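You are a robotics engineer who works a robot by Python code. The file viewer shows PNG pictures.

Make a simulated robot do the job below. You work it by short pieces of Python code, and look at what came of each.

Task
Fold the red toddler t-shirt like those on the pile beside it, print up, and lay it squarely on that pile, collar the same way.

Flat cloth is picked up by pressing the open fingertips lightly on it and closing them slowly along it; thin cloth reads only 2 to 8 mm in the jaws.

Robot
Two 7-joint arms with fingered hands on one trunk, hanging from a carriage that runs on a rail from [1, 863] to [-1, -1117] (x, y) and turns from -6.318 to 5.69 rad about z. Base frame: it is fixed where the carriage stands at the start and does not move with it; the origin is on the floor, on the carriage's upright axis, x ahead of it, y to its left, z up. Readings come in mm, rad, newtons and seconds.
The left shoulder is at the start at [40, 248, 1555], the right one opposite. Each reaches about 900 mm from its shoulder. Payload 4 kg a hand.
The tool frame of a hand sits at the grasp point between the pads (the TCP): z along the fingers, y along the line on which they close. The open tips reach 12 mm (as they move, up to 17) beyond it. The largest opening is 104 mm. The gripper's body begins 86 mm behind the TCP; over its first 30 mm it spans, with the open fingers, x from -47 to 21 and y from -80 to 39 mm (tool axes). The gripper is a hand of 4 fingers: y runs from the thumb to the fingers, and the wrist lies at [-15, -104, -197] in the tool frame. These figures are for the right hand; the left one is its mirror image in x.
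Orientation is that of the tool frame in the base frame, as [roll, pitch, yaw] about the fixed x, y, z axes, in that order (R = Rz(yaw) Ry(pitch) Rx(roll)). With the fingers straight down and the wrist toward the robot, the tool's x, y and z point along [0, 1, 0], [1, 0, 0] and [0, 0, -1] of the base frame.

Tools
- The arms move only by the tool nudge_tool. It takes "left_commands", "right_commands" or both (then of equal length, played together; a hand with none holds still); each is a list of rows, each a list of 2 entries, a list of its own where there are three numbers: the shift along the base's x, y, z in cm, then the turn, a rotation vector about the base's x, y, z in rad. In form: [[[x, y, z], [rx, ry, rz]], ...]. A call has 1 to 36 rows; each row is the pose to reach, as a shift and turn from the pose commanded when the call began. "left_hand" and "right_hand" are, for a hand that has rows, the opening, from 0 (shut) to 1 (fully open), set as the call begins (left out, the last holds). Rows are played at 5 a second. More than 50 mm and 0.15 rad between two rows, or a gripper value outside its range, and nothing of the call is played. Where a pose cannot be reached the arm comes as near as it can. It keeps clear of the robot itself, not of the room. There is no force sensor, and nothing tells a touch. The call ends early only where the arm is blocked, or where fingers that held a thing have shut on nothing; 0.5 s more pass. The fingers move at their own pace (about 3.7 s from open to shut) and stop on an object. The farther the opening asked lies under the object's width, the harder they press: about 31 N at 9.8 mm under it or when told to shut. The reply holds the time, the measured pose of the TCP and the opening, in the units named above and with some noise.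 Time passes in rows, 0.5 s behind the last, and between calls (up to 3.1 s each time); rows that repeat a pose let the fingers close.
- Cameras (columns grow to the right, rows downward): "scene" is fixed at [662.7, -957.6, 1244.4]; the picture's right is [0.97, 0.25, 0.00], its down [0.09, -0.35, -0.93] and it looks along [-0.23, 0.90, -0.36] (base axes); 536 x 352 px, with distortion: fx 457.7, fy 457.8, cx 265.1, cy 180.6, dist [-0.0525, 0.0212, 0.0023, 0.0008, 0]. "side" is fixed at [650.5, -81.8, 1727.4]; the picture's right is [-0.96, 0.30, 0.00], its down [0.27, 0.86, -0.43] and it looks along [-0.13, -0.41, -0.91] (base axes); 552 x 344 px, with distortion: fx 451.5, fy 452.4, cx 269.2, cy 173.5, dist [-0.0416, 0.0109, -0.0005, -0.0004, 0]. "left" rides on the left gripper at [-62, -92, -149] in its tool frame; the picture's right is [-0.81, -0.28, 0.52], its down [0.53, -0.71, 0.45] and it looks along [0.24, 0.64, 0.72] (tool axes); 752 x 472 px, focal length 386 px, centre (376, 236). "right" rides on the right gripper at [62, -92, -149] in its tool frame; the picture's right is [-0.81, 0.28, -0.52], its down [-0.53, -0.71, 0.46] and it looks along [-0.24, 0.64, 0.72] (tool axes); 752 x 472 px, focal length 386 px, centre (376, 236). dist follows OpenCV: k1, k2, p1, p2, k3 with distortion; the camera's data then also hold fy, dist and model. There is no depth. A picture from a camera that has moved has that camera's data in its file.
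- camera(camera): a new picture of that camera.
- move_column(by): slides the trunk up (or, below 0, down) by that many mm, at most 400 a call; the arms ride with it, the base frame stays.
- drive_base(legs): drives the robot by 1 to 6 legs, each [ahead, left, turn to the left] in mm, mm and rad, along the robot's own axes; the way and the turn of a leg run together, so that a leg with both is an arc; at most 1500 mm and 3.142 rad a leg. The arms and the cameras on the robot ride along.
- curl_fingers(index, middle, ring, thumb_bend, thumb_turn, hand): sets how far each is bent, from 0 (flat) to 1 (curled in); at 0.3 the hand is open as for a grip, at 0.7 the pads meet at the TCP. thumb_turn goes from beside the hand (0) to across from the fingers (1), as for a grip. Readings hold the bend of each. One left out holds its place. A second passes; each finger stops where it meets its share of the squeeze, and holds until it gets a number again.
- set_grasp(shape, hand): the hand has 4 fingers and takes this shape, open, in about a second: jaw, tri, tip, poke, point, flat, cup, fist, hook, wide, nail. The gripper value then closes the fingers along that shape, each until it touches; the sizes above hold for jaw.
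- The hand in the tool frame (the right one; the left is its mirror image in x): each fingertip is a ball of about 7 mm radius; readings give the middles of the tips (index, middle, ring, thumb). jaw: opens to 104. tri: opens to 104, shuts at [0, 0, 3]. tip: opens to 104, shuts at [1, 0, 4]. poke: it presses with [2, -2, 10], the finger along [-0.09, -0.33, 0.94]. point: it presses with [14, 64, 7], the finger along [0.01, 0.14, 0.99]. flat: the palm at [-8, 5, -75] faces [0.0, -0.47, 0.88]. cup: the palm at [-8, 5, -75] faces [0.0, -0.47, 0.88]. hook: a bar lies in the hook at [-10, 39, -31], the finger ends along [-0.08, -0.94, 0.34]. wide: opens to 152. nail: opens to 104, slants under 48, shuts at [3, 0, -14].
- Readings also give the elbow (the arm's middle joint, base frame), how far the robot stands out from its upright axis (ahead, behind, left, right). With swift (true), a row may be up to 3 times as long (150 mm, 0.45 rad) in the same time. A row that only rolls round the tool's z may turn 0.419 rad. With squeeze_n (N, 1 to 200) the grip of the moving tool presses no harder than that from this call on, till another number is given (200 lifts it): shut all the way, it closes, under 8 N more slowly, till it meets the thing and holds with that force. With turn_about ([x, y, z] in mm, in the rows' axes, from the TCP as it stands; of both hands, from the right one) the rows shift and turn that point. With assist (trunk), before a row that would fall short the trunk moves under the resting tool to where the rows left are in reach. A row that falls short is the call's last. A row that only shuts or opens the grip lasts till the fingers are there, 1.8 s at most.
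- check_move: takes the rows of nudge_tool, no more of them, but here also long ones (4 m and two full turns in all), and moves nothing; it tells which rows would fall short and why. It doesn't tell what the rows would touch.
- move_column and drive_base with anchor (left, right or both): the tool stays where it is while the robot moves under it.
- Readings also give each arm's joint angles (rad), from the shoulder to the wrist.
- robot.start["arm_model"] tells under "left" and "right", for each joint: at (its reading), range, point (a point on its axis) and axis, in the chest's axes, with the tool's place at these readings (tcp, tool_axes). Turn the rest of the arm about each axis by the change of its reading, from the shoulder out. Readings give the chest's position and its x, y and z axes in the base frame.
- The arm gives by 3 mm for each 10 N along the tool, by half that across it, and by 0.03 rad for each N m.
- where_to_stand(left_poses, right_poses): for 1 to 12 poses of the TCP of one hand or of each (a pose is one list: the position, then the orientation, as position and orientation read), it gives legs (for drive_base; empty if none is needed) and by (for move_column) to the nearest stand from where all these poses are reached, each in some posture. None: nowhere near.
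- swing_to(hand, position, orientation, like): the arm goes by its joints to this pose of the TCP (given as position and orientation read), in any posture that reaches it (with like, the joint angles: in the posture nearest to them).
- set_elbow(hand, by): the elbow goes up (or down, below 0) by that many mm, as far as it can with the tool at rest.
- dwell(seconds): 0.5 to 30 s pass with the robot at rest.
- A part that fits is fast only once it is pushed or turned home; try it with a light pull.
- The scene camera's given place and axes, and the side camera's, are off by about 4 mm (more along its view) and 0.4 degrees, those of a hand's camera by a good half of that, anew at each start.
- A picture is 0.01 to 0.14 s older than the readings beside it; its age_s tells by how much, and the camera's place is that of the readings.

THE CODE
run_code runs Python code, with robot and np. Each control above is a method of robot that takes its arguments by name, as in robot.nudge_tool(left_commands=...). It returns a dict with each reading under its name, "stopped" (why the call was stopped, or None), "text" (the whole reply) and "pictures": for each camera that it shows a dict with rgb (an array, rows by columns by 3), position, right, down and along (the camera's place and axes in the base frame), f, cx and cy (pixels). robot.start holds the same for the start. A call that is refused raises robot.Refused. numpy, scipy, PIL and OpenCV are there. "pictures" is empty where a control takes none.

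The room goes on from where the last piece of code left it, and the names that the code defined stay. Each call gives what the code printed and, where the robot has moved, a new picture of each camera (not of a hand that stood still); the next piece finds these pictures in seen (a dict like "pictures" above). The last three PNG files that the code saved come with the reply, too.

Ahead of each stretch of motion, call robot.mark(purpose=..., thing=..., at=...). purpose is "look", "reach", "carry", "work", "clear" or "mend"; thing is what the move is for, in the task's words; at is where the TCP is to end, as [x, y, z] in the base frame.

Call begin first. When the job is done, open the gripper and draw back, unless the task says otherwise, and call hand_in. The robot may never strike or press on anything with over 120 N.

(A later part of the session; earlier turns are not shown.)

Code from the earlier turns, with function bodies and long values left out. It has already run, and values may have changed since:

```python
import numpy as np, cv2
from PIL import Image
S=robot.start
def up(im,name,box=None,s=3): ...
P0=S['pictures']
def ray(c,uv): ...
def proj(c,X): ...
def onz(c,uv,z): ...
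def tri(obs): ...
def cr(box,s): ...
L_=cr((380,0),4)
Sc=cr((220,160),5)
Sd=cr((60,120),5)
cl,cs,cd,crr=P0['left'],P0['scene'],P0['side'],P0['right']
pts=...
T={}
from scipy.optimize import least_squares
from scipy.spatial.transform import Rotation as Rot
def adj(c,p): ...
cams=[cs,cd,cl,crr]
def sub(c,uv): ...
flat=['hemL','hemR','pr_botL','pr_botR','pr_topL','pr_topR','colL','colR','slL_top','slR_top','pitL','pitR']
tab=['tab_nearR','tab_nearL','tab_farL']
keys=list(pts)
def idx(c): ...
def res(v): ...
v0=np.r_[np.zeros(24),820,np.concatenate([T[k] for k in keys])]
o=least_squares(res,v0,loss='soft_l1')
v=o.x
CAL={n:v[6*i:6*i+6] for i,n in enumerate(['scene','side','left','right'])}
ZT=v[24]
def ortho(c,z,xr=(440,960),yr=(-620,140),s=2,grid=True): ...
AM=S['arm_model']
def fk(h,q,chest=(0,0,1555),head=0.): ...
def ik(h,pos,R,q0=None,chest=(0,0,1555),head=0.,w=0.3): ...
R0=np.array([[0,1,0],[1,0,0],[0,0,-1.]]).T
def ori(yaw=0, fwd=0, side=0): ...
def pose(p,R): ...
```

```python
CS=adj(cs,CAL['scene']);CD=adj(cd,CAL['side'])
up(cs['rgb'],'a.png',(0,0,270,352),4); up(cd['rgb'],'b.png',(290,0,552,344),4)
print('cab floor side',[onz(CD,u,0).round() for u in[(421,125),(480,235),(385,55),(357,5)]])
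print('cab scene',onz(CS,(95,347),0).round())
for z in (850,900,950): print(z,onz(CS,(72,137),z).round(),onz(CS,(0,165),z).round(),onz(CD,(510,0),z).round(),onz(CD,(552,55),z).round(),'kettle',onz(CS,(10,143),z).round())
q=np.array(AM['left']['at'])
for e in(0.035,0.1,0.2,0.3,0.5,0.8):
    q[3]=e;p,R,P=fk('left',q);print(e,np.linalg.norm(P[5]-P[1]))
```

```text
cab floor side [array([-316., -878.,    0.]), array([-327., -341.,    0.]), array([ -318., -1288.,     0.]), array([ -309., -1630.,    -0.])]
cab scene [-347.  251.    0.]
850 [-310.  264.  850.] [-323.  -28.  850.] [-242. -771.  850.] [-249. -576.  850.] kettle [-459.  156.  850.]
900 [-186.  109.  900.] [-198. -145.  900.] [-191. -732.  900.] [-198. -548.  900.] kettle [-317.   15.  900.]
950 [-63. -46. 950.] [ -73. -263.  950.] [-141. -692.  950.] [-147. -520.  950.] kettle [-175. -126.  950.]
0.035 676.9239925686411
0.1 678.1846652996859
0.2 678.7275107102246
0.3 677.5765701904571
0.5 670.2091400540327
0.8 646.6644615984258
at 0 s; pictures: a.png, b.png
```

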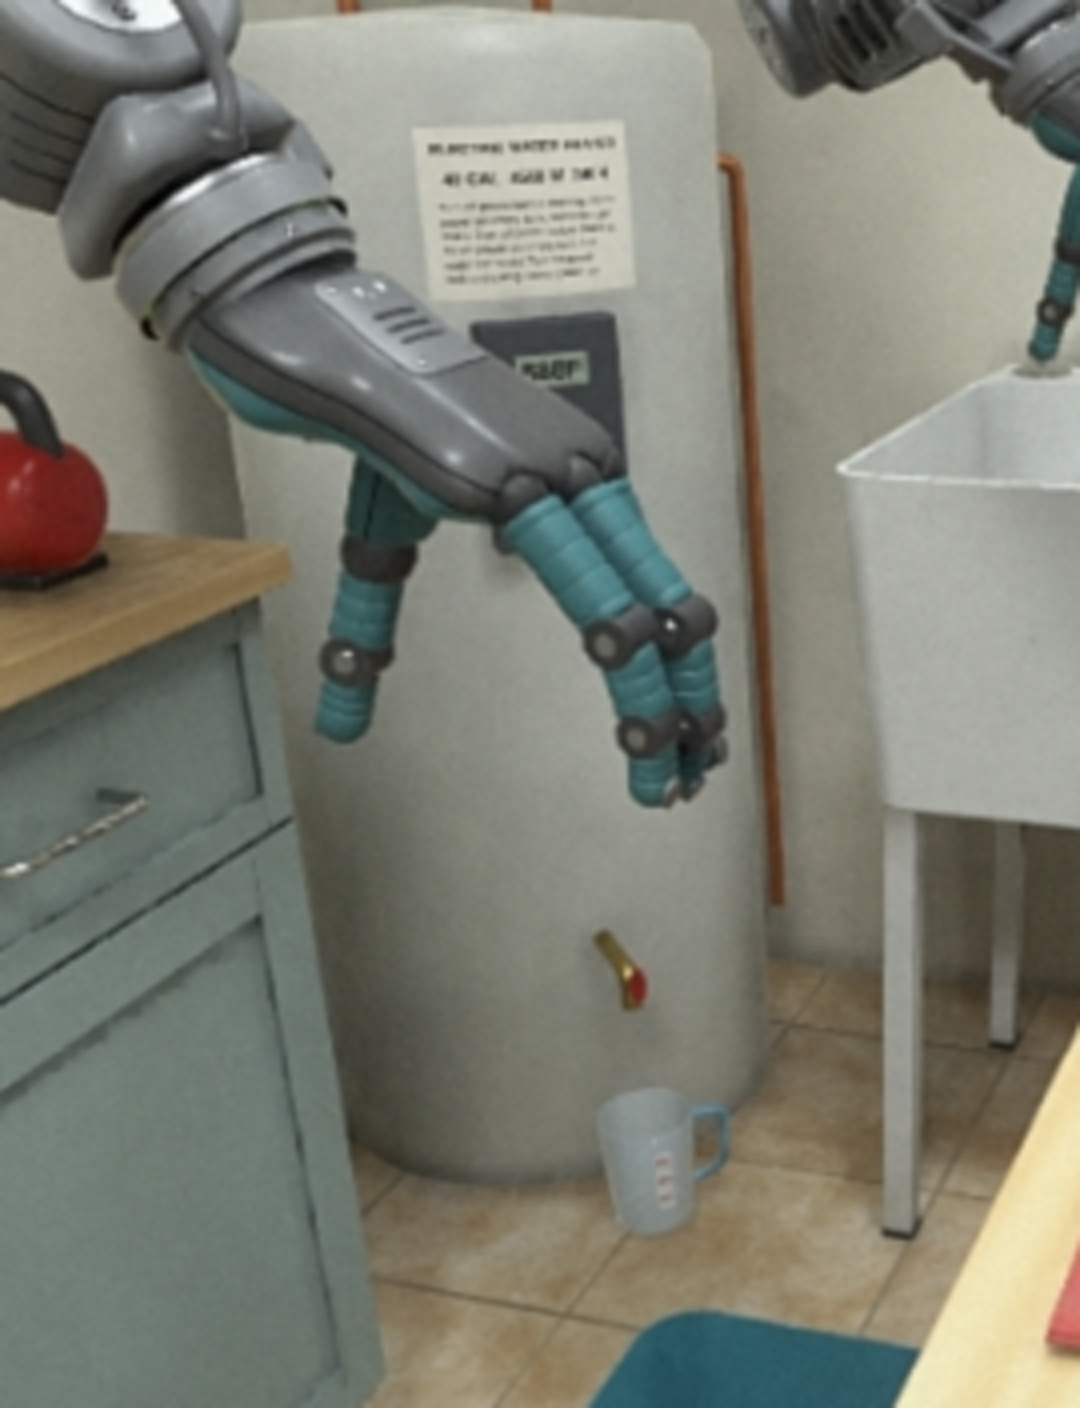

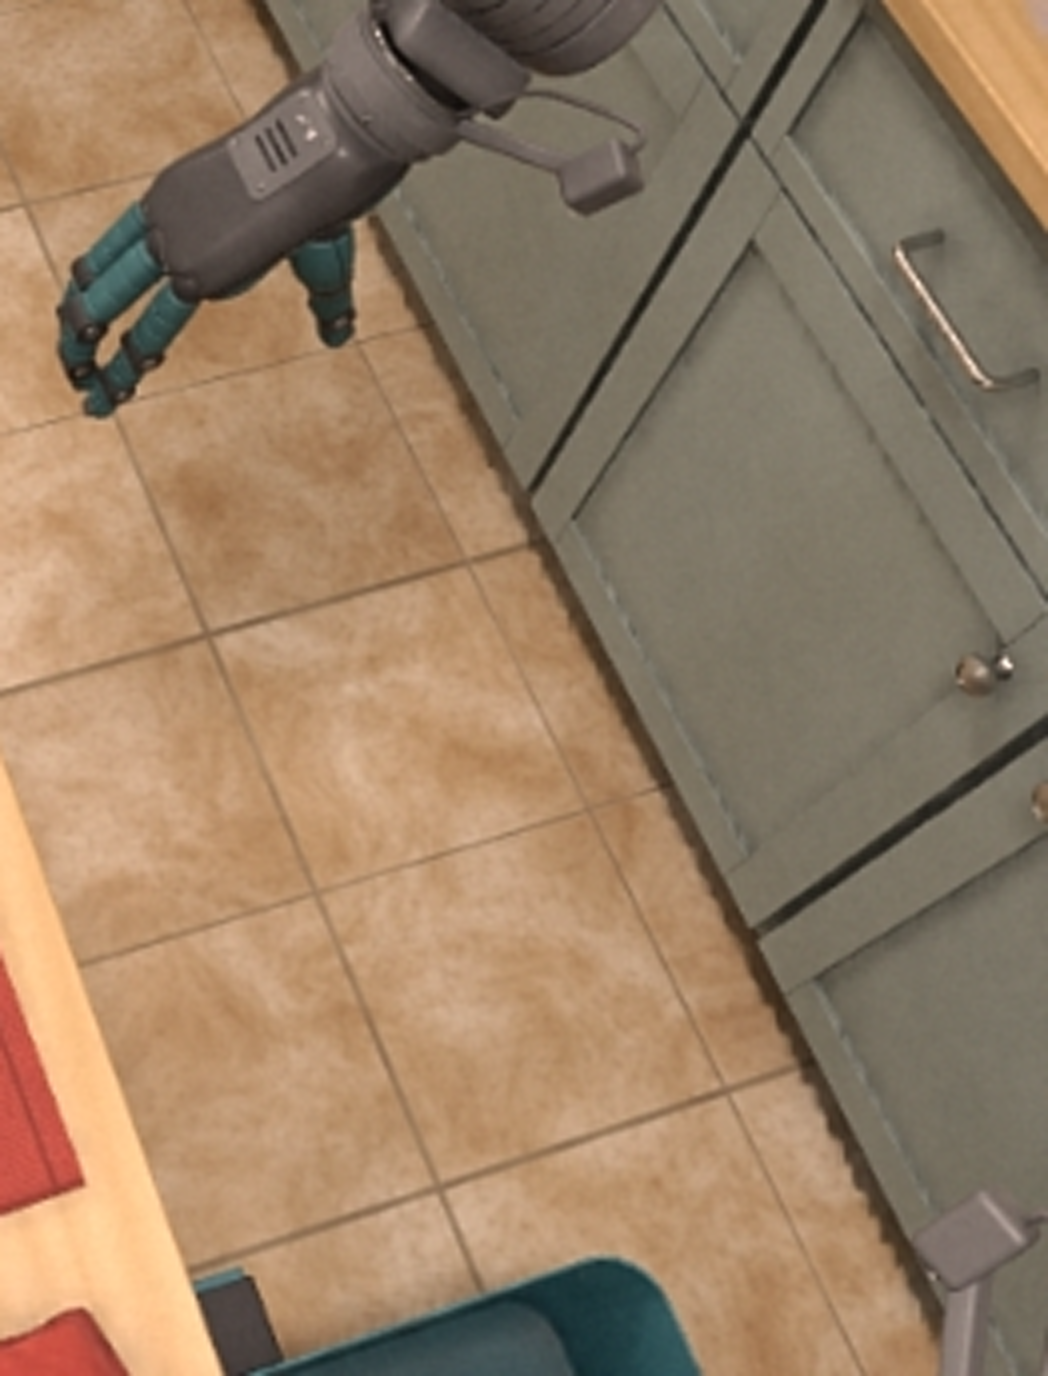

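```python
from scipy.interpolate import PchipInterpolator, CubicSpline
from scipy.spatial.transform import RotationSpline, Slerp
H=('left','right');LAST=S;CMD={}
def meas(h,r=None):
    r=r or LAST
    return np.array(r[h+'_position'],float),Rot.from_euler('xyz',r[h+'_orientation']).as_matrix()
def sync(hs=H):
    for h in hs: CMD[h]=meas(h)
def show(r):
    global LAST
    LAST=r
    print('t',r['t'],'stopped',r['stopped'],'base',r['robot x, y, heading'],'chest z',r['chest position'][2])
    for h in H:
        p,R=meas(h)
        d=(p-CMD[h][0]).round(1) if h in CMD else None
        a=Rot.from_matrix(R@CMD[h][1].T).as_rotvec().round(3) if h in CMD else None
        print(' ',h,p,'dev',d,a,'gap',r[h+'_finger_gap'],'tips',r[h+'_fingertips'],'bend',r[h+'_bend'],'\n     elbow',r[h+'_elbow'],'q',r[h+'_joint angles'])
def path(h,wps,n,ease=True,ts=None):
    P=[CMD[h][0]]+[np.array(w[0],float) for w in wps];Rs=[CMD[h][1]]+[w[1] for w in wps]
    if ts is None:
        d=[max(np.linalg.norm(P[i+1]-P[i]),300*Rot.from_matrix(Rs[i+1]@Rs[i].T).magnitude(),1e-3) for i in range(len(wps))]
        ts=np.r_[0,np.cumsum(d)]
    ts=np.array(ts,float);ts=ts/ts[-1]
    u=np.arange(1,n+1)/n
    if ease: u=0.45*u+0.55*(3*u*u-2*u**3)
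    u=np.clip(u,0,1)
    pp=PchipInterpolator(ts,np.array(P))(u);rr=Slerp(ts,Rot.from_matrix(Rs))(u).as_matrix()
    return list(zip(pp,rr))
def rows(h,pl):
    p0,R0_=CMD[h]
    return [[list(map(float,(p-p0)/10)),list(map(float,Rot.from_matrix(R@R0_.T).as_rotvec()))] for p,R in pl]
def steps(h,pl):
    q=[CMD[h]]+list(pl)
    return round(max(np.linalg.norm(q[i+1][0]-q[i][0]) for i in range(len(pl))),1),round(max(Rot.from_matrix(q[i+1][1]@q[i][1].T).magnitude() for i in range(len(pl))),3)
def chk(left=None,right=None):
    kw={h+'_commands':rows(h,pl) for h,pl in(('left',left),('right',right)) if pl}
    print([steps(h,pl) for h,pl in(('left',left),('right',right)) if pl],robot.check_move(**kw)['text'])
def go(left=None,right=None,lh=None,rh=None,**kw):
    for h,pl,g in(('left',left,lh),('right',right,rh)):
        if pl:
            kw[h+'_commands']=rows(h,pl)
            if g is not None: kw[h+'_hand']=g
    r=robot.nudge_tool(**kw)
    for h,pl in(('left',left),('right',right)):
        if pl: CMD[h]=pl[-1]
    show(r)
    if r['stopped']: print(r['text'])
    return r
sync()
robot.mark(purpose='reach',thing='hem corners of the red t-shirt',at=[550,-337,840])
r=robot.drive_base(legs=[[0,-352,0]],anchor='both');show(r)
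r=robot.move_column(by=-290,anchor='both');show(r)
```

```text
t 7.6 stopped None base [0.3, -354.5, 0.002] chest z 1554.9
  left [ 456.7    5.5 1081.7] dev [-0.3  1.5  0.1] [ 0.001  0.004 -0.003] gap 103.7 tips [[-6.6, 58.0, 3.1], [11.0, 59.0, 3.6], [27.9, 59.8, 0.4], [0.2, -59.1, 2.5]] bend [0.3, 0.3, 0.3, 0.3, 0.97] 
     elbow [69.7, 184.9, 1408.0] q [0.04, 1.152, -0.613, 1.934, 0.431, -0.771, 0.894]
  right [ 373.2 -504.5 1047. ] dev [1. 1. 0.] [-0.001 -0.001  0.007] gap 103.7 tips [[7.0, 58.2, 3.2], [-10.6, 59.2, 4.3], [-28.0, 59.4, 0.2], [0.1, -59.2, 2.7]] bend [0.3, 0.3, 0.3, 0.3, 0.97] 
     elbow [19.1, -769.0, 1277.0] q [-0.166, 0.604, -0.672, 2.089, -0.166, -1.129, 0.92]
t 10.7 stopped None base [0.3, -354.6, 0.002] chest z 1385.4
  left [ 456.4    4.9 1082.6] dev [-0.6  0.9  1. ] [ 0.005  0.007 -0.003] gap 103.7 tips [[-6.6, 58.0, 3.1], [11.0, 59.0, 3.6], [27.9, 59.8, 0.4], [0.2, -59.1, 2.5]] bend [0.3, 0.3, 0.3, 0.3, 0.97] 
     elbow [72.0, 219.1, 1351.1] q [0.145, 1.491, -0.438, 2.232, 0.822, -0.944, 0.909]
  right [ 373.3 -504.5 1047.7] dev [1.1 1.  0.7] [-0.001 -0.001  0.003] gap 103.7 tips [[7.0, 58.2, 3.2], [-10.6, 59.2, 4.3], [-28.0, 59.4, 0.2], [0.1, -59.2, 2.7]] bend [0.3, 0.3, 0.3, 0.3, 0.97] 
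     elbow [63.0, -774.1, 1111.1] q [-0.016, 0.614, -0.564, 2.48, 0.052, -1.604, 0.799]
at 11 s; pictures: scene, side
```

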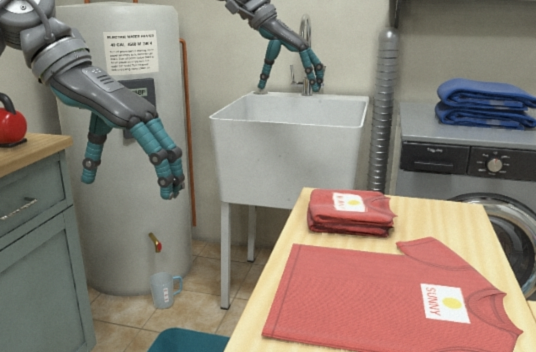

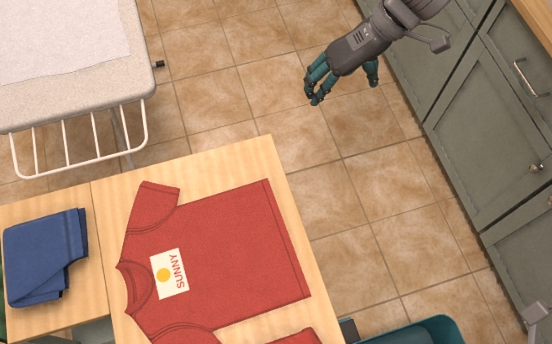

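```python
print(r['text'][:300])
sync()
Rg=ori(2,0,0)
pl=path('left',[((550,-222,1000),Rg)],10);pr=path('right',[((558,-452,1000),Rg)],10)
chk(pl,pr)
r=go(pl,pr,0.43,0.43);P1=r['pictures']
r=robot.move_column(by=-115);LAST=r;show(r)
```

```text
t: 10.7
left_position: [456.4, 4.9, 1082.6]
left_orientation: [-3.133, -0.007, 1.573]
left_finger_gap: 103.7
left_shape: jaw
left_bend: [0.3, 0.3, 0.3, 0.3, 0.97]
left_fingertips: [[-6.6, 58.0, 3.1], [11.0, 59.0, 3.6], [27.9, 59.8, 0.4], [0.2, -59.1, 2.5]]
left_joint angles: [0.145, 1.491, -0.438, 2
[(np.float64(32.7), 0.004), (np.float64(25.0), 0.003)] every row is in reach
left fingertips at the last pose, as now bent (base frame): [[608.0, -226.0, 996.0], [609.0, -209.0, 995.0], [609.0, -192.0, 999.0], [491.0, -224.0, 997.0]]
right fingertips at the last pose, as now bent (base frame): [[616.0, -444.0, 996.0], [617.0, -461.0, 995.0], [618.0, -478.0, 999.0], [499.0, -454.0, 997.0]]
t 13.5 stopped None base [0.3, -354.6, 0.002] chest z 1385.4
  left [ 550.4 -222.1  999.5] dev [ 0.4 -0.1 -0.5] [-0.004 -0.002 -0.002] gap 44.1 tips [[-5.2, 29.8, 3.5], [10.9, 29.3, 3.9], [27.5, 30.9, -0.1], [0.8, -29.7, 3.3]] bend [0.53, 0.53, 0.53, 0.53, 1.0] 
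     elbow [202.9, 42.1, 1145.0] q [0.527, 0.532, -0.829, 1.836, 0.251, -1.368, 0.897]
  right [ 558.1 -452.   999.6] dev [ 0.1  0.  -0.4] [ 0.    -0.002  0.   ] gap 44.1 tips [[6.0, 29.5, 4.6], [-10.5, 29.0, 4.4], [-26.8, 30.4, 0.2], [-0.1, -29.7, 3.2]] bend [0.53, 0.53, 0.53, 0.53, 1.0] 
     elbow [185.9, -681.0, 1105.0] q [0.398, 0.309, -0.628, 1.785, 0.11, -1.391, 0.642]
t 15.5 stopped None base [0.3, -354.6, 0.002] chest z 1269.3
  left [ 550.6 -221.4  885.2] dev [   0.6    0.6 -114.8] [-0.004 -0.002 -0.002] gap 44.1 tips [[-5.2, 29.8, 3.5], [10.9, 29.3, 3.9], [27.5, 30.9, -0.1], [0.8, -29.7, 3.3]] bend [0.53, 0.53, 0.53, 0.53, 1.0] 
     elbow [206.0, 45.1, 1032.1] q [0.541, 0.545, -0.843, 1.84, 0.264, -1.368, 0.908]
  right [ 557.8 -452.2  885.4] dev [  -0.2   -0.2 -114.6] [ 0.    -0.002  0.   ] gap 44.1 tips [[6.0, 29.5, 4.6], [-10.5, 29.0, 4.4], [-26.8, 30.4, 0.2], [-0.1, -29.7, 3.2]] bend [0.53, 0.53, 0.53, 0.53, 1.0] 
     elbow [187.9, -684.0, 991.1] q [0.407, 0.319, -0.639, 1.791, 0.119, -1.395, 0.653]
at 16 s; pictures: scene, right, left, side
```

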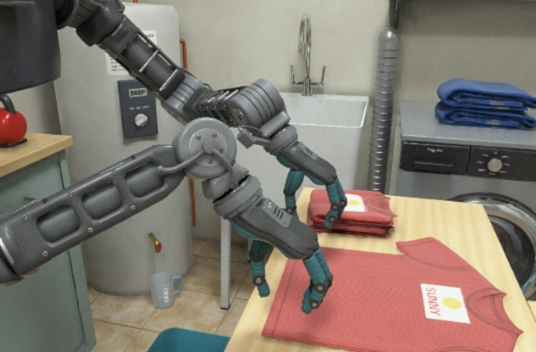

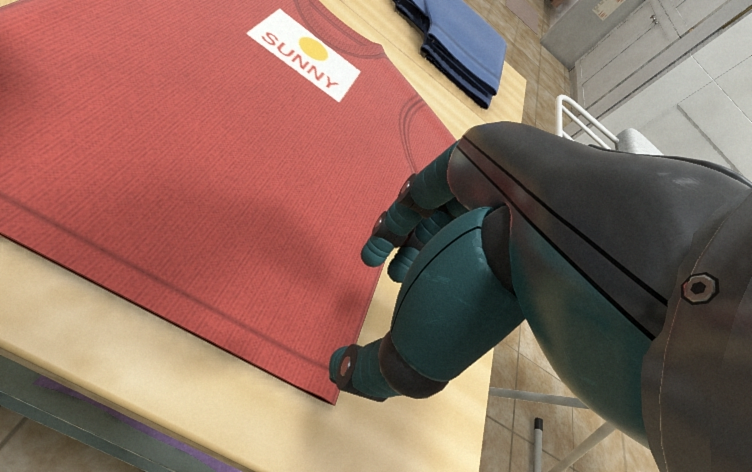

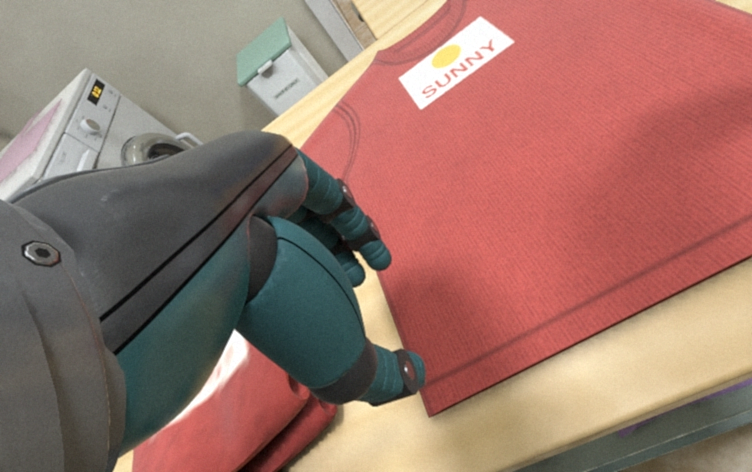

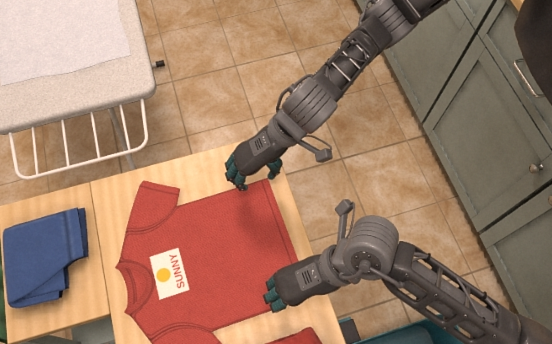

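```python
P2=dict(seen);sync()
def subp(c,uv,w=4,ch=1):
    g=c['rgb'][...,ch].astype(np.float32);p=np.array([[uv]],np.float32)
    cv2.cornerSubPix(g,p,(w,w),(-1,-1),(3,30,0.01));return p[0,0]
obs=[]
vis=[]
for n,(nm,c) in enumerate([('left',P0['left']),('left',P1['left']),('left',P2['left']),('right',P0['right']),('right',P1['right']),('right',P2['right']),('scene',cs),('side',cd)]):
    tiles=[]
    for k in ['hemL','hemR','pr_botL','pr_botR','pr_topL','pr_topR']:
        uv=proj(adj(c,CAL[nm]),T[k])[0];h_,w_=c['rgb'].shape[:2]
        t=np.zeros((160,160,3),np.uint8)
        if 8<uv[0]<w_-8 and 8<uv[1]<h_-8:
            u2=subp(c,subp(c,uv,6),3)
            t=cv2.warpAffine(c['rgb'],np.array([[5,0,80-5*u2[0]],[0,5,80-5*u2[1]]],float),(160,160),flags=cv2.INTER_CUBIC);cv2.circle(t,(80,80),2,(0,0,255),-1)
            obs.append((n,nm,c,k,u2));print(n,nm,k,uv.round(1),u2.round(1))
        tiles.append(t)
    vis.append(np.hstack(tiles))
Image.fromarray(np.vstack(vis)).save('a.png')
```

```text
Traceback (most recent call last):
  File "code8", line 8, in <module>
    for n,(nm,c) in enumerate([('left',P0['left']),('left',P1['left']),('left',P2['left']),('right',P0['right']),('right',P1['right']),('right',P2['right']),('scene',cs),('side',cd)]):
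                                                           ~~^^^^^^^^
KeyError: 'left'
at 16 s; pictures: none, as the robot has not moved
```

```python
obs=[];vis=[]
views=[('left',P0['left']),('left',P2['left']),('right',P0['right']),('right',P2['right']),('scene',cs),('side',cd)]
for n,(nm,c) in enumerate(views):
    tiles=[]
    for k in ['hemL','hemR','pr_botL','pr_botR','pr_topL','pr_topR']:
        uv=proj(adj(c,CAL[nm]),T[k])[0];h_,w_=c['rgb'].shape[:2]
        t=np.zeros((160,160,3),np.uint8)
        if 8<uv[0]<w_-8 and 8<uv[1]<h_-8:
            u2=subp(c,subp(c,uv,7),3)
            t=cv2.warpAffine(c['rgb'],np.array([[5,0,80-5*u2[0]],[0,5,80-5*u2[1]]],float),(160,160),flags=cv2.INTER_CUBIC);cv2.circle(t,(80,80),2,(0,0,255),-1)
            obs.append([n,nm,c,k,u2]);print(n,nm,k,uv.round(1),u2.round(1))
        tiles.append(t)
    vis.append(np.hstack(tiles))
Image.fromarray(np.vstack(vis)).save('a.png')
ims=[]
for h in H:
    c=P2[h];p,R=meas(h);im=cv2.resize(c['rgb'],None,fx=4,fy=4,interpolation=cv2.INTER_CUBIC)
    for t in LAST[h+'_fingertips']:
        X=p+R@np.array(t);uv=proj(c,X)[0];d=(X-c['position'])@c['along']
        cv2.circle(im,tuple(((uv+.5)*4-.5).astype(int)),int(4*7*385.5/d),(255,255,0),1)
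    ims.append(im[800:1720,1250:1800])
Image.fromarray(np.hstack(ims)).save('b.png')
```

```text
0 left hemL [684.9 234.4] [684.  235.3]
0 left pr_botL [606.5  70.9] [606.3  70.9]
0 left pr_botR [676.5  21.7] [676.7  21.5]
0 left pr_topL [575.6  52.5] [575.1  51.8]
1 left hemL [423.9 412.9] [428.4 417.1]
1 left pr_botL [416.5 108.8] [420.3 109.3]
1 left pr_botR [509.6  40.4] [514.2  41.4]
1 left pr_topL [394.8  78.1] [397.8  77.7]
1 left pr_topR [476.1  14.9] [479.7  15.7]
2 right hemL [38.  94.8] [35.1 93.3]
2 right hemR [287.1 237.2] [286.6 238.1]
2 right pr_botL [237.   52.1] [236.4  51.6]
2 right pr_botR [294.5  92.1] [294.1  92.1]
2 right pr_topL [256.5  34.5] [256.5  34.1]
2 right pr_topR [309.7  72.4] [309.3  72.6]
3 right hemR [329.7 398.6] [334.4 405.4]
3 right pr_botL [239.9  30.2] [245.8  32.8]
3 right pr_botR [334.1  99.2] [338.5 101.9]
3 right pr_topR [355.9  68.1] [360.3  71.1]
4 scene hemL [293.3 243.3] [292.8 243. ]
4 scene hemR [261.4 334.9] [260.6 336.9]
4 scene pr_botL [420.4 283.1] [420.1 283.4]
4 scene pr_botR [425.9 317.6] [425.7 317.3]
4 scene pr_topL [459.4 287.6] [459.4 287.4]
4 scene pr_topR [469.9 322.9] [469.8 323.1]
5 side hemL [310.8 295.4] [311.1 295.6]
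5 side hemR [266.7 178.1] [266.8 177.5]
5 side pr_botL [189.1 289.5] [188.9 289.2]
5 side pr_botR [177.7 247.4] [177.7 247.4]
5 side pr_topL [159.3 299.5] [159.1 299.4]
5 side pr_topR [148.9 256.6] [149.2 256.6]
at 16 s; pictures: a.png, b.png
```

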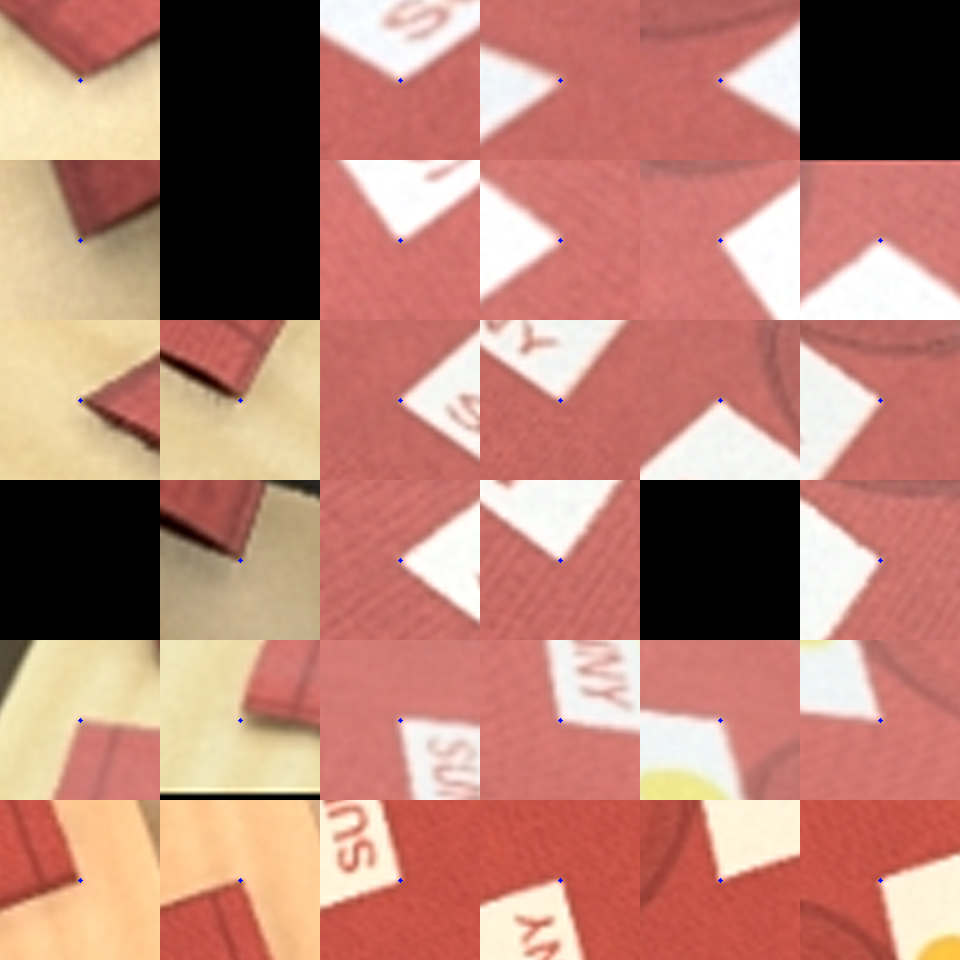

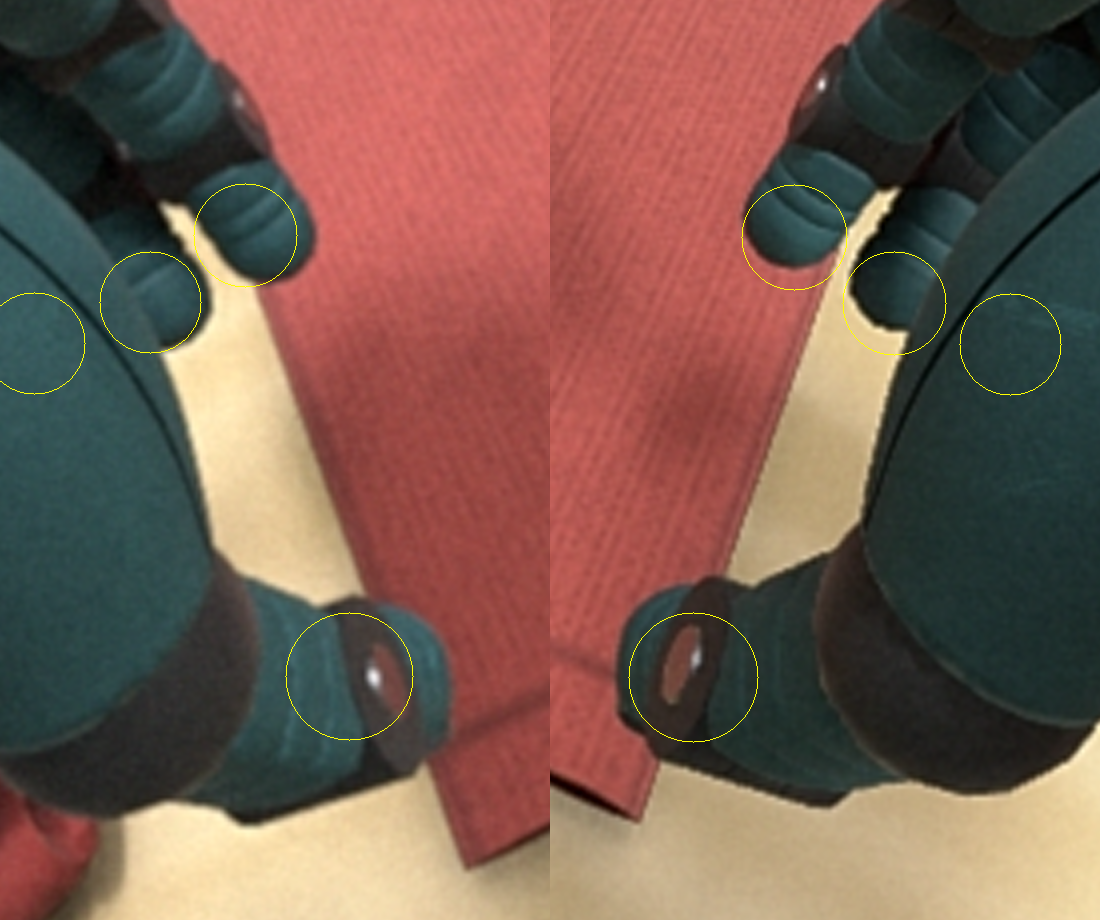

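```python
def camadj(c,m,t=None):
    # m: mount error in the camera's own axes
    A=np.array([c['right'],c['down'],c['along']]).T
    c2=adj(c,np.r_[A@m[:3],A@m[3:6]])
    return adj(c2,t) if t is not None else c2
def z4(u,v): return np.array([(u+1250+.5)/4-.5,(v+800+.5)/4-.5])
tipobs={'left':[(0,z4(265,231)),(1,z4(162,299))],'right':[(0,z4(797-550,215)),(1,z4(899-550,280))]}
TP={h:(meas(h),LAST[h+'_fingertips']) for h in H}
ks=['hemL','hemR','pr_botL','pr_botR','pr_topL','pr_topR']
def unpack(v): return {n:v[6*i:6*i+6] for i,n in enumerate(['scene','side','left','right'])},v[24:48].reshape(4,6),v[48],v[49:].reshape(-1,3)
def res2(v):
    M,TT,z,X=unpack(v);r=[]
    for n in M:
        f=n in('scene','side');r+=list(M[n][:3]/(3.5 if f else 2))+list(M[n][3:]/(.006 if f else .004))
    r+=list(TT[:,:3].ravel()/2)+list(TT[:,3:].ravel()/.004)
    for n,nm,c,k,uv in obs:
        cc=camadj(c,M[nm],TT[n] if n<4 else None);r+=list((proj(cc,X[ks.index(k)])[0]-uv)/(0.3 if k[0]=='p' else 1.0))
    for h in H:
        (p,R),tips=TP[h]
        for i,uv in tipobs[h]: r+=list((proj(camadj(P2[h],M[h]),p+R@np.array(tips[i]))[0]-uv)/1.2)
    r+=list((X[2:,2]-z)/.4)+list((X[:2,2]-z+1.5)/1.5)
    return np.array(r)
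o=least_squares(res2,np.r_[np.zeros(48),826,np.concatenate([T[k] for k in ks])])
M,TT,zc,X=unpack(o.x);print(o.cost,len(o.fun),'cloth top',zc,np.sqrt(np.linalg.inv(o.jac.T@o.jac)[48,48]));print({k:v.round(4) for k,v in M.items()});print(TT.round(4));print(X.round(1))
```

```text
12.943631756342398 124 cloth top 825.1383196918504 2.1365987741095047
{'scene': array([-3.1591e+00, -6.3680e-01, -4.5290e-01,  3.6000e-03, -3.1000e-03,
       -6.0000e-04]), 'side': array([ 2.8482e+00,  8.7260e-01, -2.4777e+00, -2.8000e-03,  4.7000e-03,
       -4.3000e-03]), 'left': array([-2.1196e+00,  5.1980e-01,  7.5340e-01,  7.0000e-04,  7.0000e-04,
       -6.0000e-04]), 'right': array([-2.5180e-01,  2.5394e+00, -1.0500e-02, -2.2000e-03, -1.8000e-03,
       -1.7000e-03])}
[[ 5.6530e-01 -1.6232e+00 -1.0150e-01 -1.0000e-03 -7.0000e-04 -1.9000e-03]
 [ 2.4442e+00 -3.7470e-01  1.0024e+00 -2.3000e-03 -1.4000e-03 -1.0000e-03]
 [-6.6620e-01 -7.4940e-01 -6.7330e-01 -3.0000e-04  1.0000e-03 -2.0000e-03]
 [-6.4880e-01  2.2142e+00 -1.0862e+00  1.5000e-03  2.0000e-03  4.4000e-03]]
[[ 517.3 -203.6  823.6]
 [ 527.1 -473.2  824.3]
 [ 745.1 -285.3  824.9]
 [ 747.9 -375.6  825.2]
 [ 806.  -283.2  825.2]
 [ 808.8 -373.4  825.2]]
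at 16 s; pictures: none, as the robot has not moved
```

```python
CS=camadj(cs,M['scene']);CD=camadj(cd,M['side'])
pl=path('left',[((548.5,-221,833.5),Rg)],7);pr=path('right',[((559.5,-456,835),Rg)],7)
r=go(pl,pr)
```

```text
t 18.1 stopped None base [0.3, -354.6, 0.002] chest z 1269.3
  left [ 548.5 -221.5  833.2] dev [ 0.  -0.5 -0.3] [-0.005 -0.002 -0.002] gap 44.5 tips [[-5.2, 29.8, 3.5], [11.2, 30.0, 4.2], [27.5, 30.9, -0.1], [0.8, -29.7, 3.3]] bend [0.53, 0.53, 0.53, 0.53, 1.0] 
     elbow [191.9, 39.0, 1020.0] q [0.483, 0.527, -0.871, 1.751, 0.199, -1.253, 0.929]
  right [ 559.9 -455.6  835.1] dev [0.4 0.4 0.1] [ 0.    -0.006  0.001] gap 46.0 tips [[5.7, 29.1, 3.2], [-10.5, 29.0, 4.4], [-26.8, 30.4, 0.2], [0.1, -30.9, 3.0]] bend [0.53, 0.53, 0.53, 0.52, 1.0] 
     elbow [174.9, -683.1, 984.1] q [0.36, 0.318, -0.654, 1.696, 0.082, -1.262, 0.665]
at 18 s; pictures: scene, right, left, side
```

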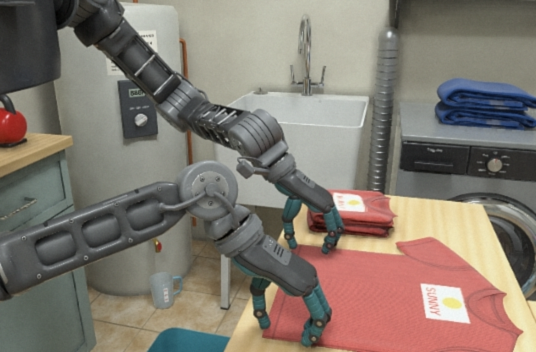

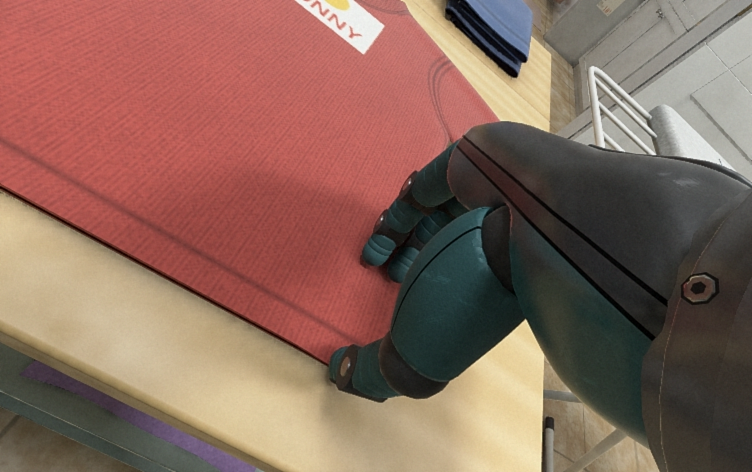

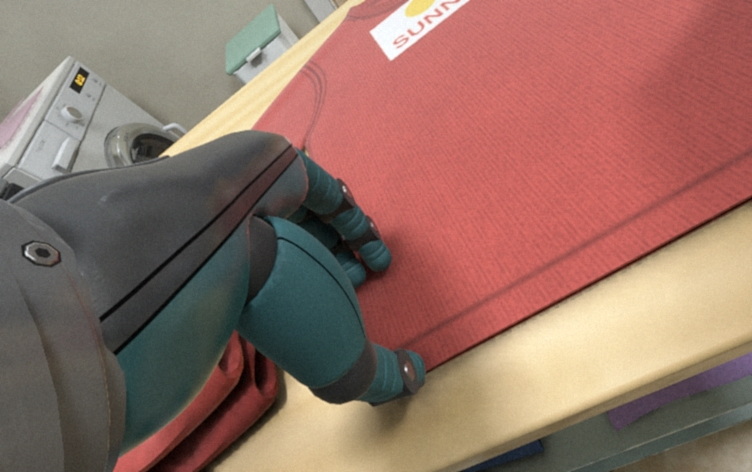

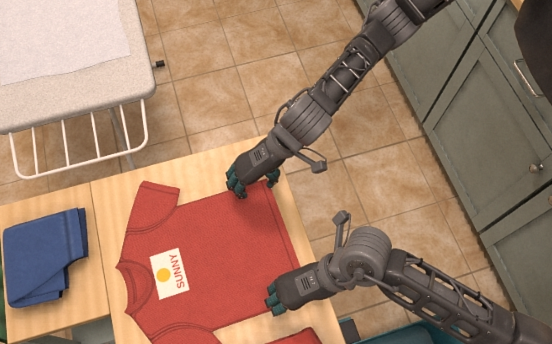

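```python
P3=dict(seen)
def crop(c,box,s): return cv2.resize(c['rgb'][box[1]:box[3],box[0]:box[2]],None,fx=s,fy=s,interpolation=cv2.INTER_CUBIC)
b=(300,200,460,430)
Image.fromarray(np.hstack([crop(P2['left'],b,4),crop(P3['left'],b,4)])).save('a.png')
b=(290,200,450,430)
Image.fromarray(np.hstack([crop(P2['right'],b,4),crop(P3['right'],b,4)])).save('b.png')
Image.fromarray(crop(P3['scene'],(230,200,370,352),7)).save('c.png')
```

```text
at 18 s; pictures: a.png, b.png, c.png
```

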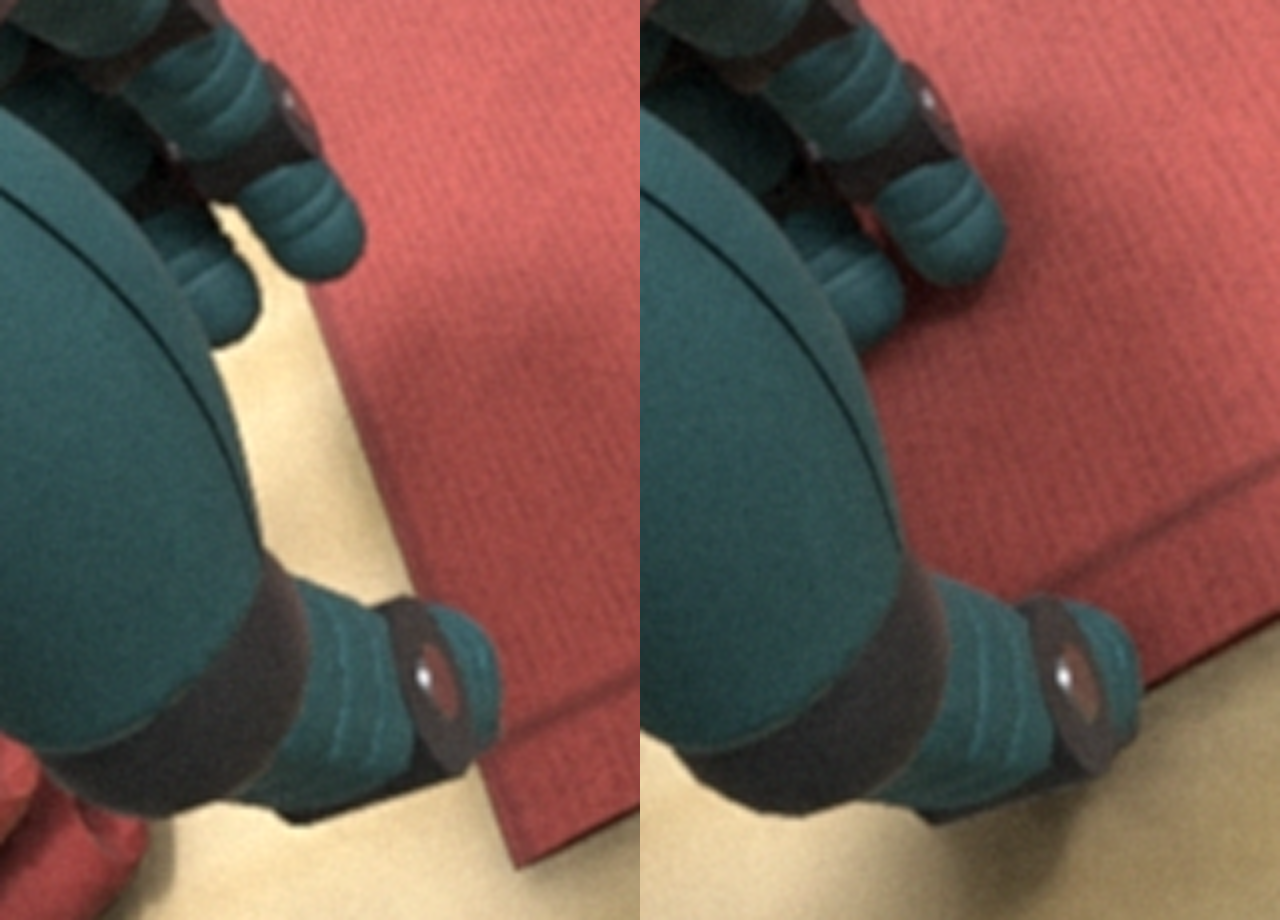

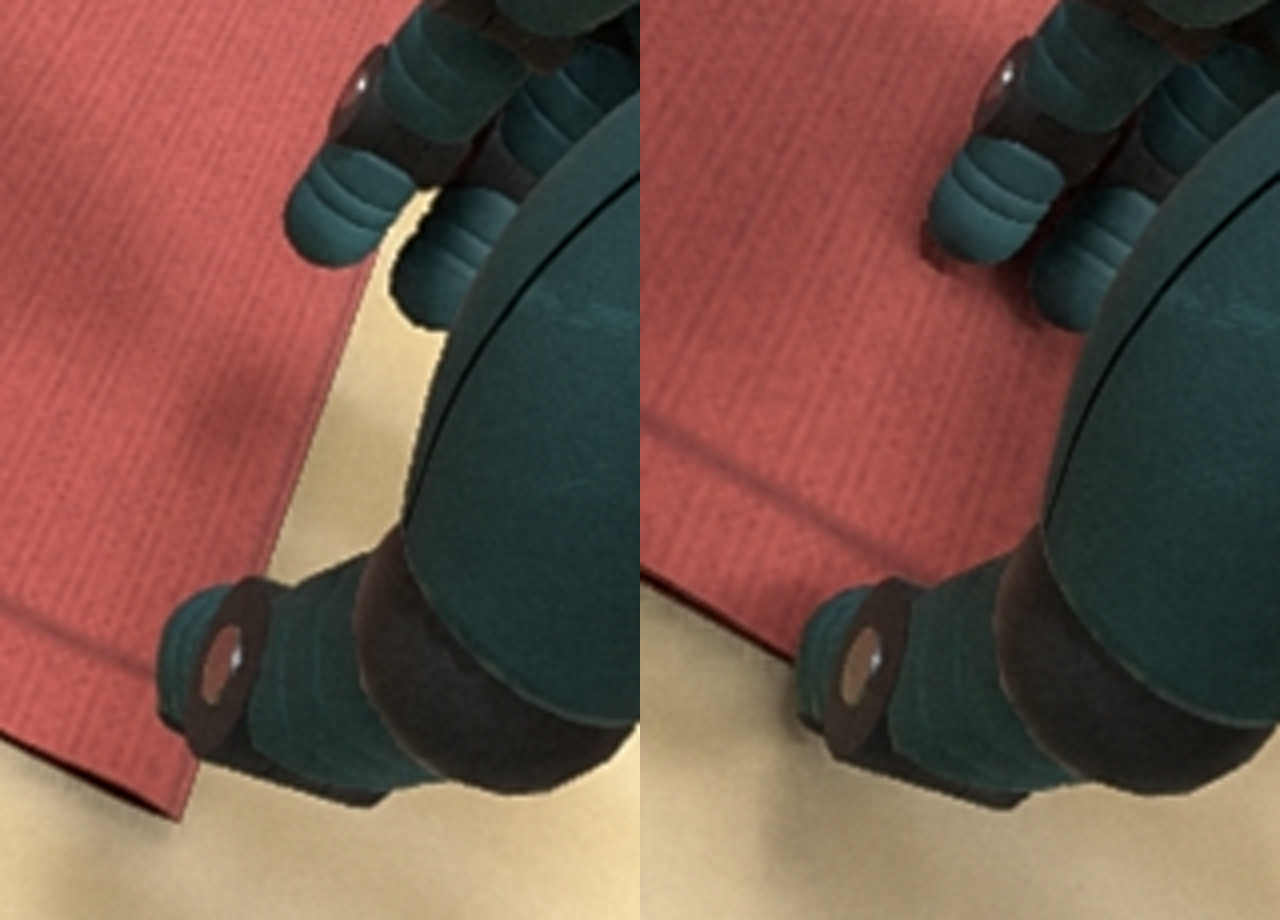

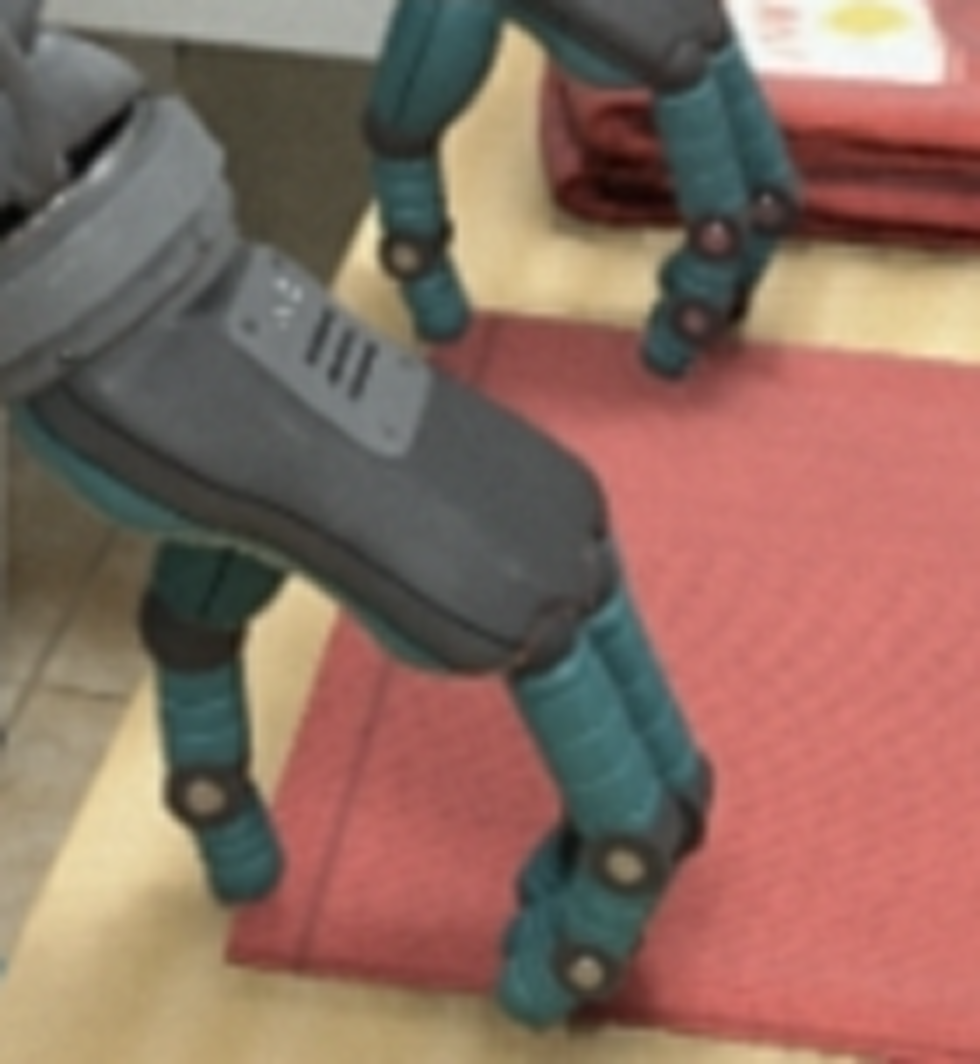

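```python
def hold(h,d,n,k=1):
    p,R=CMD[h];return [(p+np.array(d,float)*min(1,(i+1)/k),R) for i in range(n)]
r=go(hold('left',(0,0,-2.5),10),hold('right',(0,0,-1),10),0,0)
```

```text
t 20.7 stopped None base [0.3, -354.5, 0.002] chest z 1269.2
  left [ 549.4 -221.4  833.3] dev [ 0.9 -0.4  2.3] [ 0.    -0.006  0.003] gap 0.0 tips [[-5.8, 4.3, 4.6], [8.4, 2.7, 4.0], [26.5, -0.2, 1.2], [0.7, -9.0, 3.5]] bend [0.69, 0.71, 0.72, 0.69, 1.0] 
     elbow [192.9, 37.9, 1019.0] q [0.482, 0.522, -0.871, 1.749, 0.187, -1.258, 0.934]
  right [ 560.6 -454.5  836. ] dev [1.1 1.5 2. ] [ 0.002 -0.006  0.001] gap 0.0 tips [[7.0, 3.1, 3.9], [-12.8, 2.9, 5.1], [-26.8, -0.9, 0.5], [-0.9, -8.0, 3.4]] bend [0.69, 0.71, 0.72, 0.7, 1.0] 
     elbow [174.9, -683.1, 984.1] q [0.361, 0.316, -0.654, 1.696, 0.084, -1.264, 0.663]
at 21 s; pictures: scene, right, left, side
```

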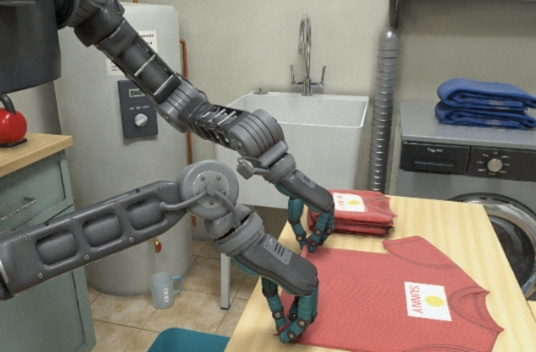

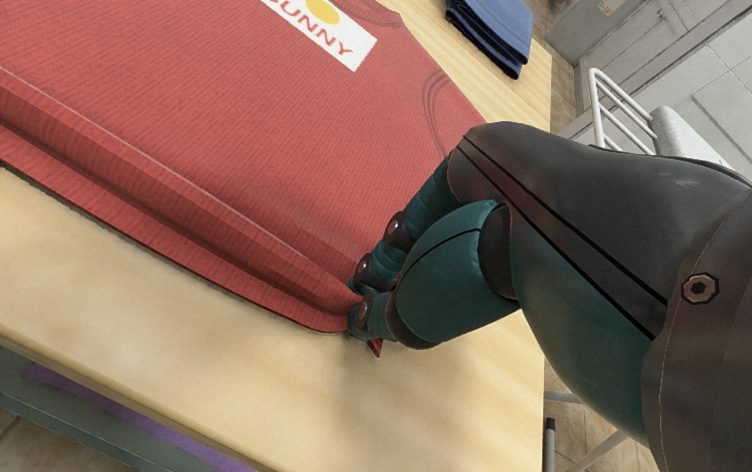

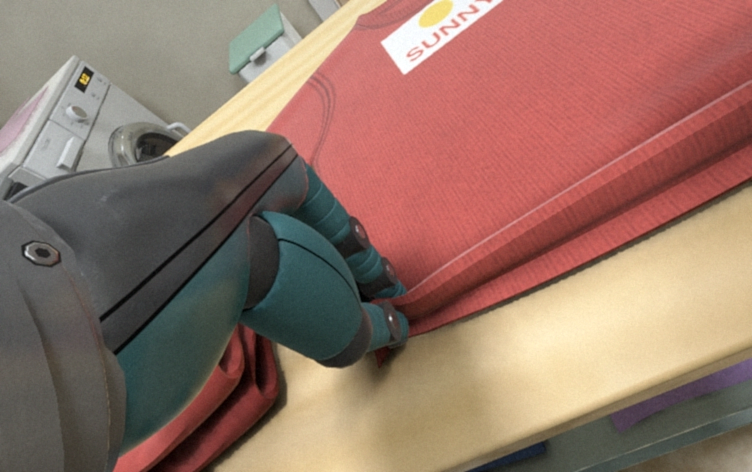

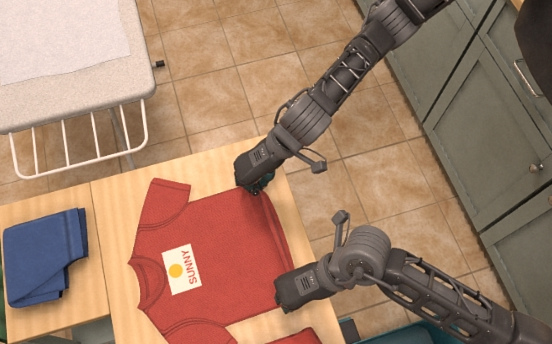

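```python
robot.mark(purpose='work',thing='red t-shirt: turn it over onto its front',at=[780,-368,850])
Rq=ori(0,8,0)
pl=path('left',[((556,-226,870),ori(1,2,0)),((585,-240,940),Rq)],7);pr=path('right',[((565,-461,872),ori(1,2,0)),((587,-476,941),Rq)],7)
chk(pl,pr)
r=go(pl,pr)
```

```text
[(np.float64(21.1), 0.029), (np.float64(20.3), 0.029)] every row is in reach
left fingertips at the last pose, as now bent (base frame): [[589.0, -246.0, 935.0], [587.0, -229.0, 935.0], [585.0, -213.0, 938.0], [576.0, -240.0, 935.0]]
right fingertips at the last pose, as now bent (base frame): [[590.0, -469.0, 936.0], [591.0, -489.0, 936.0], [587.0, -503.0, 939.0], [580.0, -477.0, 935.0]]
t 22.8 stopped None base [0.3, -354.6, 0.002] chest z 1269.1
  left [ 584.2 -240.   938.8] dev [-0.8 -0.  -1.2] [0.002 0.003 0.002] gap 0.0 tips [[-5.8, 4.3, 4.6], [10.7, 2.3, 3.8], [26.5, -0.2, 1.2], [0.7, -9.0, 3.5]] bend [0.69, 0.71, 0.72, 0.69, 1.0] 
     elbow [227.2, 32.0, 1040.0] q [0.618, 0.501, -0.841, 1.848, 0.197, -1.361, 0.888]
  right [ 586.6 -476.   939.8] dev [-0.4  0.  -1.2] [-0.003  0.007  0.004] gap 0.0 tips [[7.0, 3.1, 3.9], [-12.8, 2.9, 5.1], [-26.8, -0.9, 0.5], [-0.4, -7.2, 4.0]] bend [0.69, 0.71, 0.72, 0.7, 1.0] 
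     elbow [196.0, -695.0, 999.0] q [0.438, 0.347, -0.583, 1.855, 0.084, -1.382, 0.644]
at 23 s; pictures: scene, right, left, side
```

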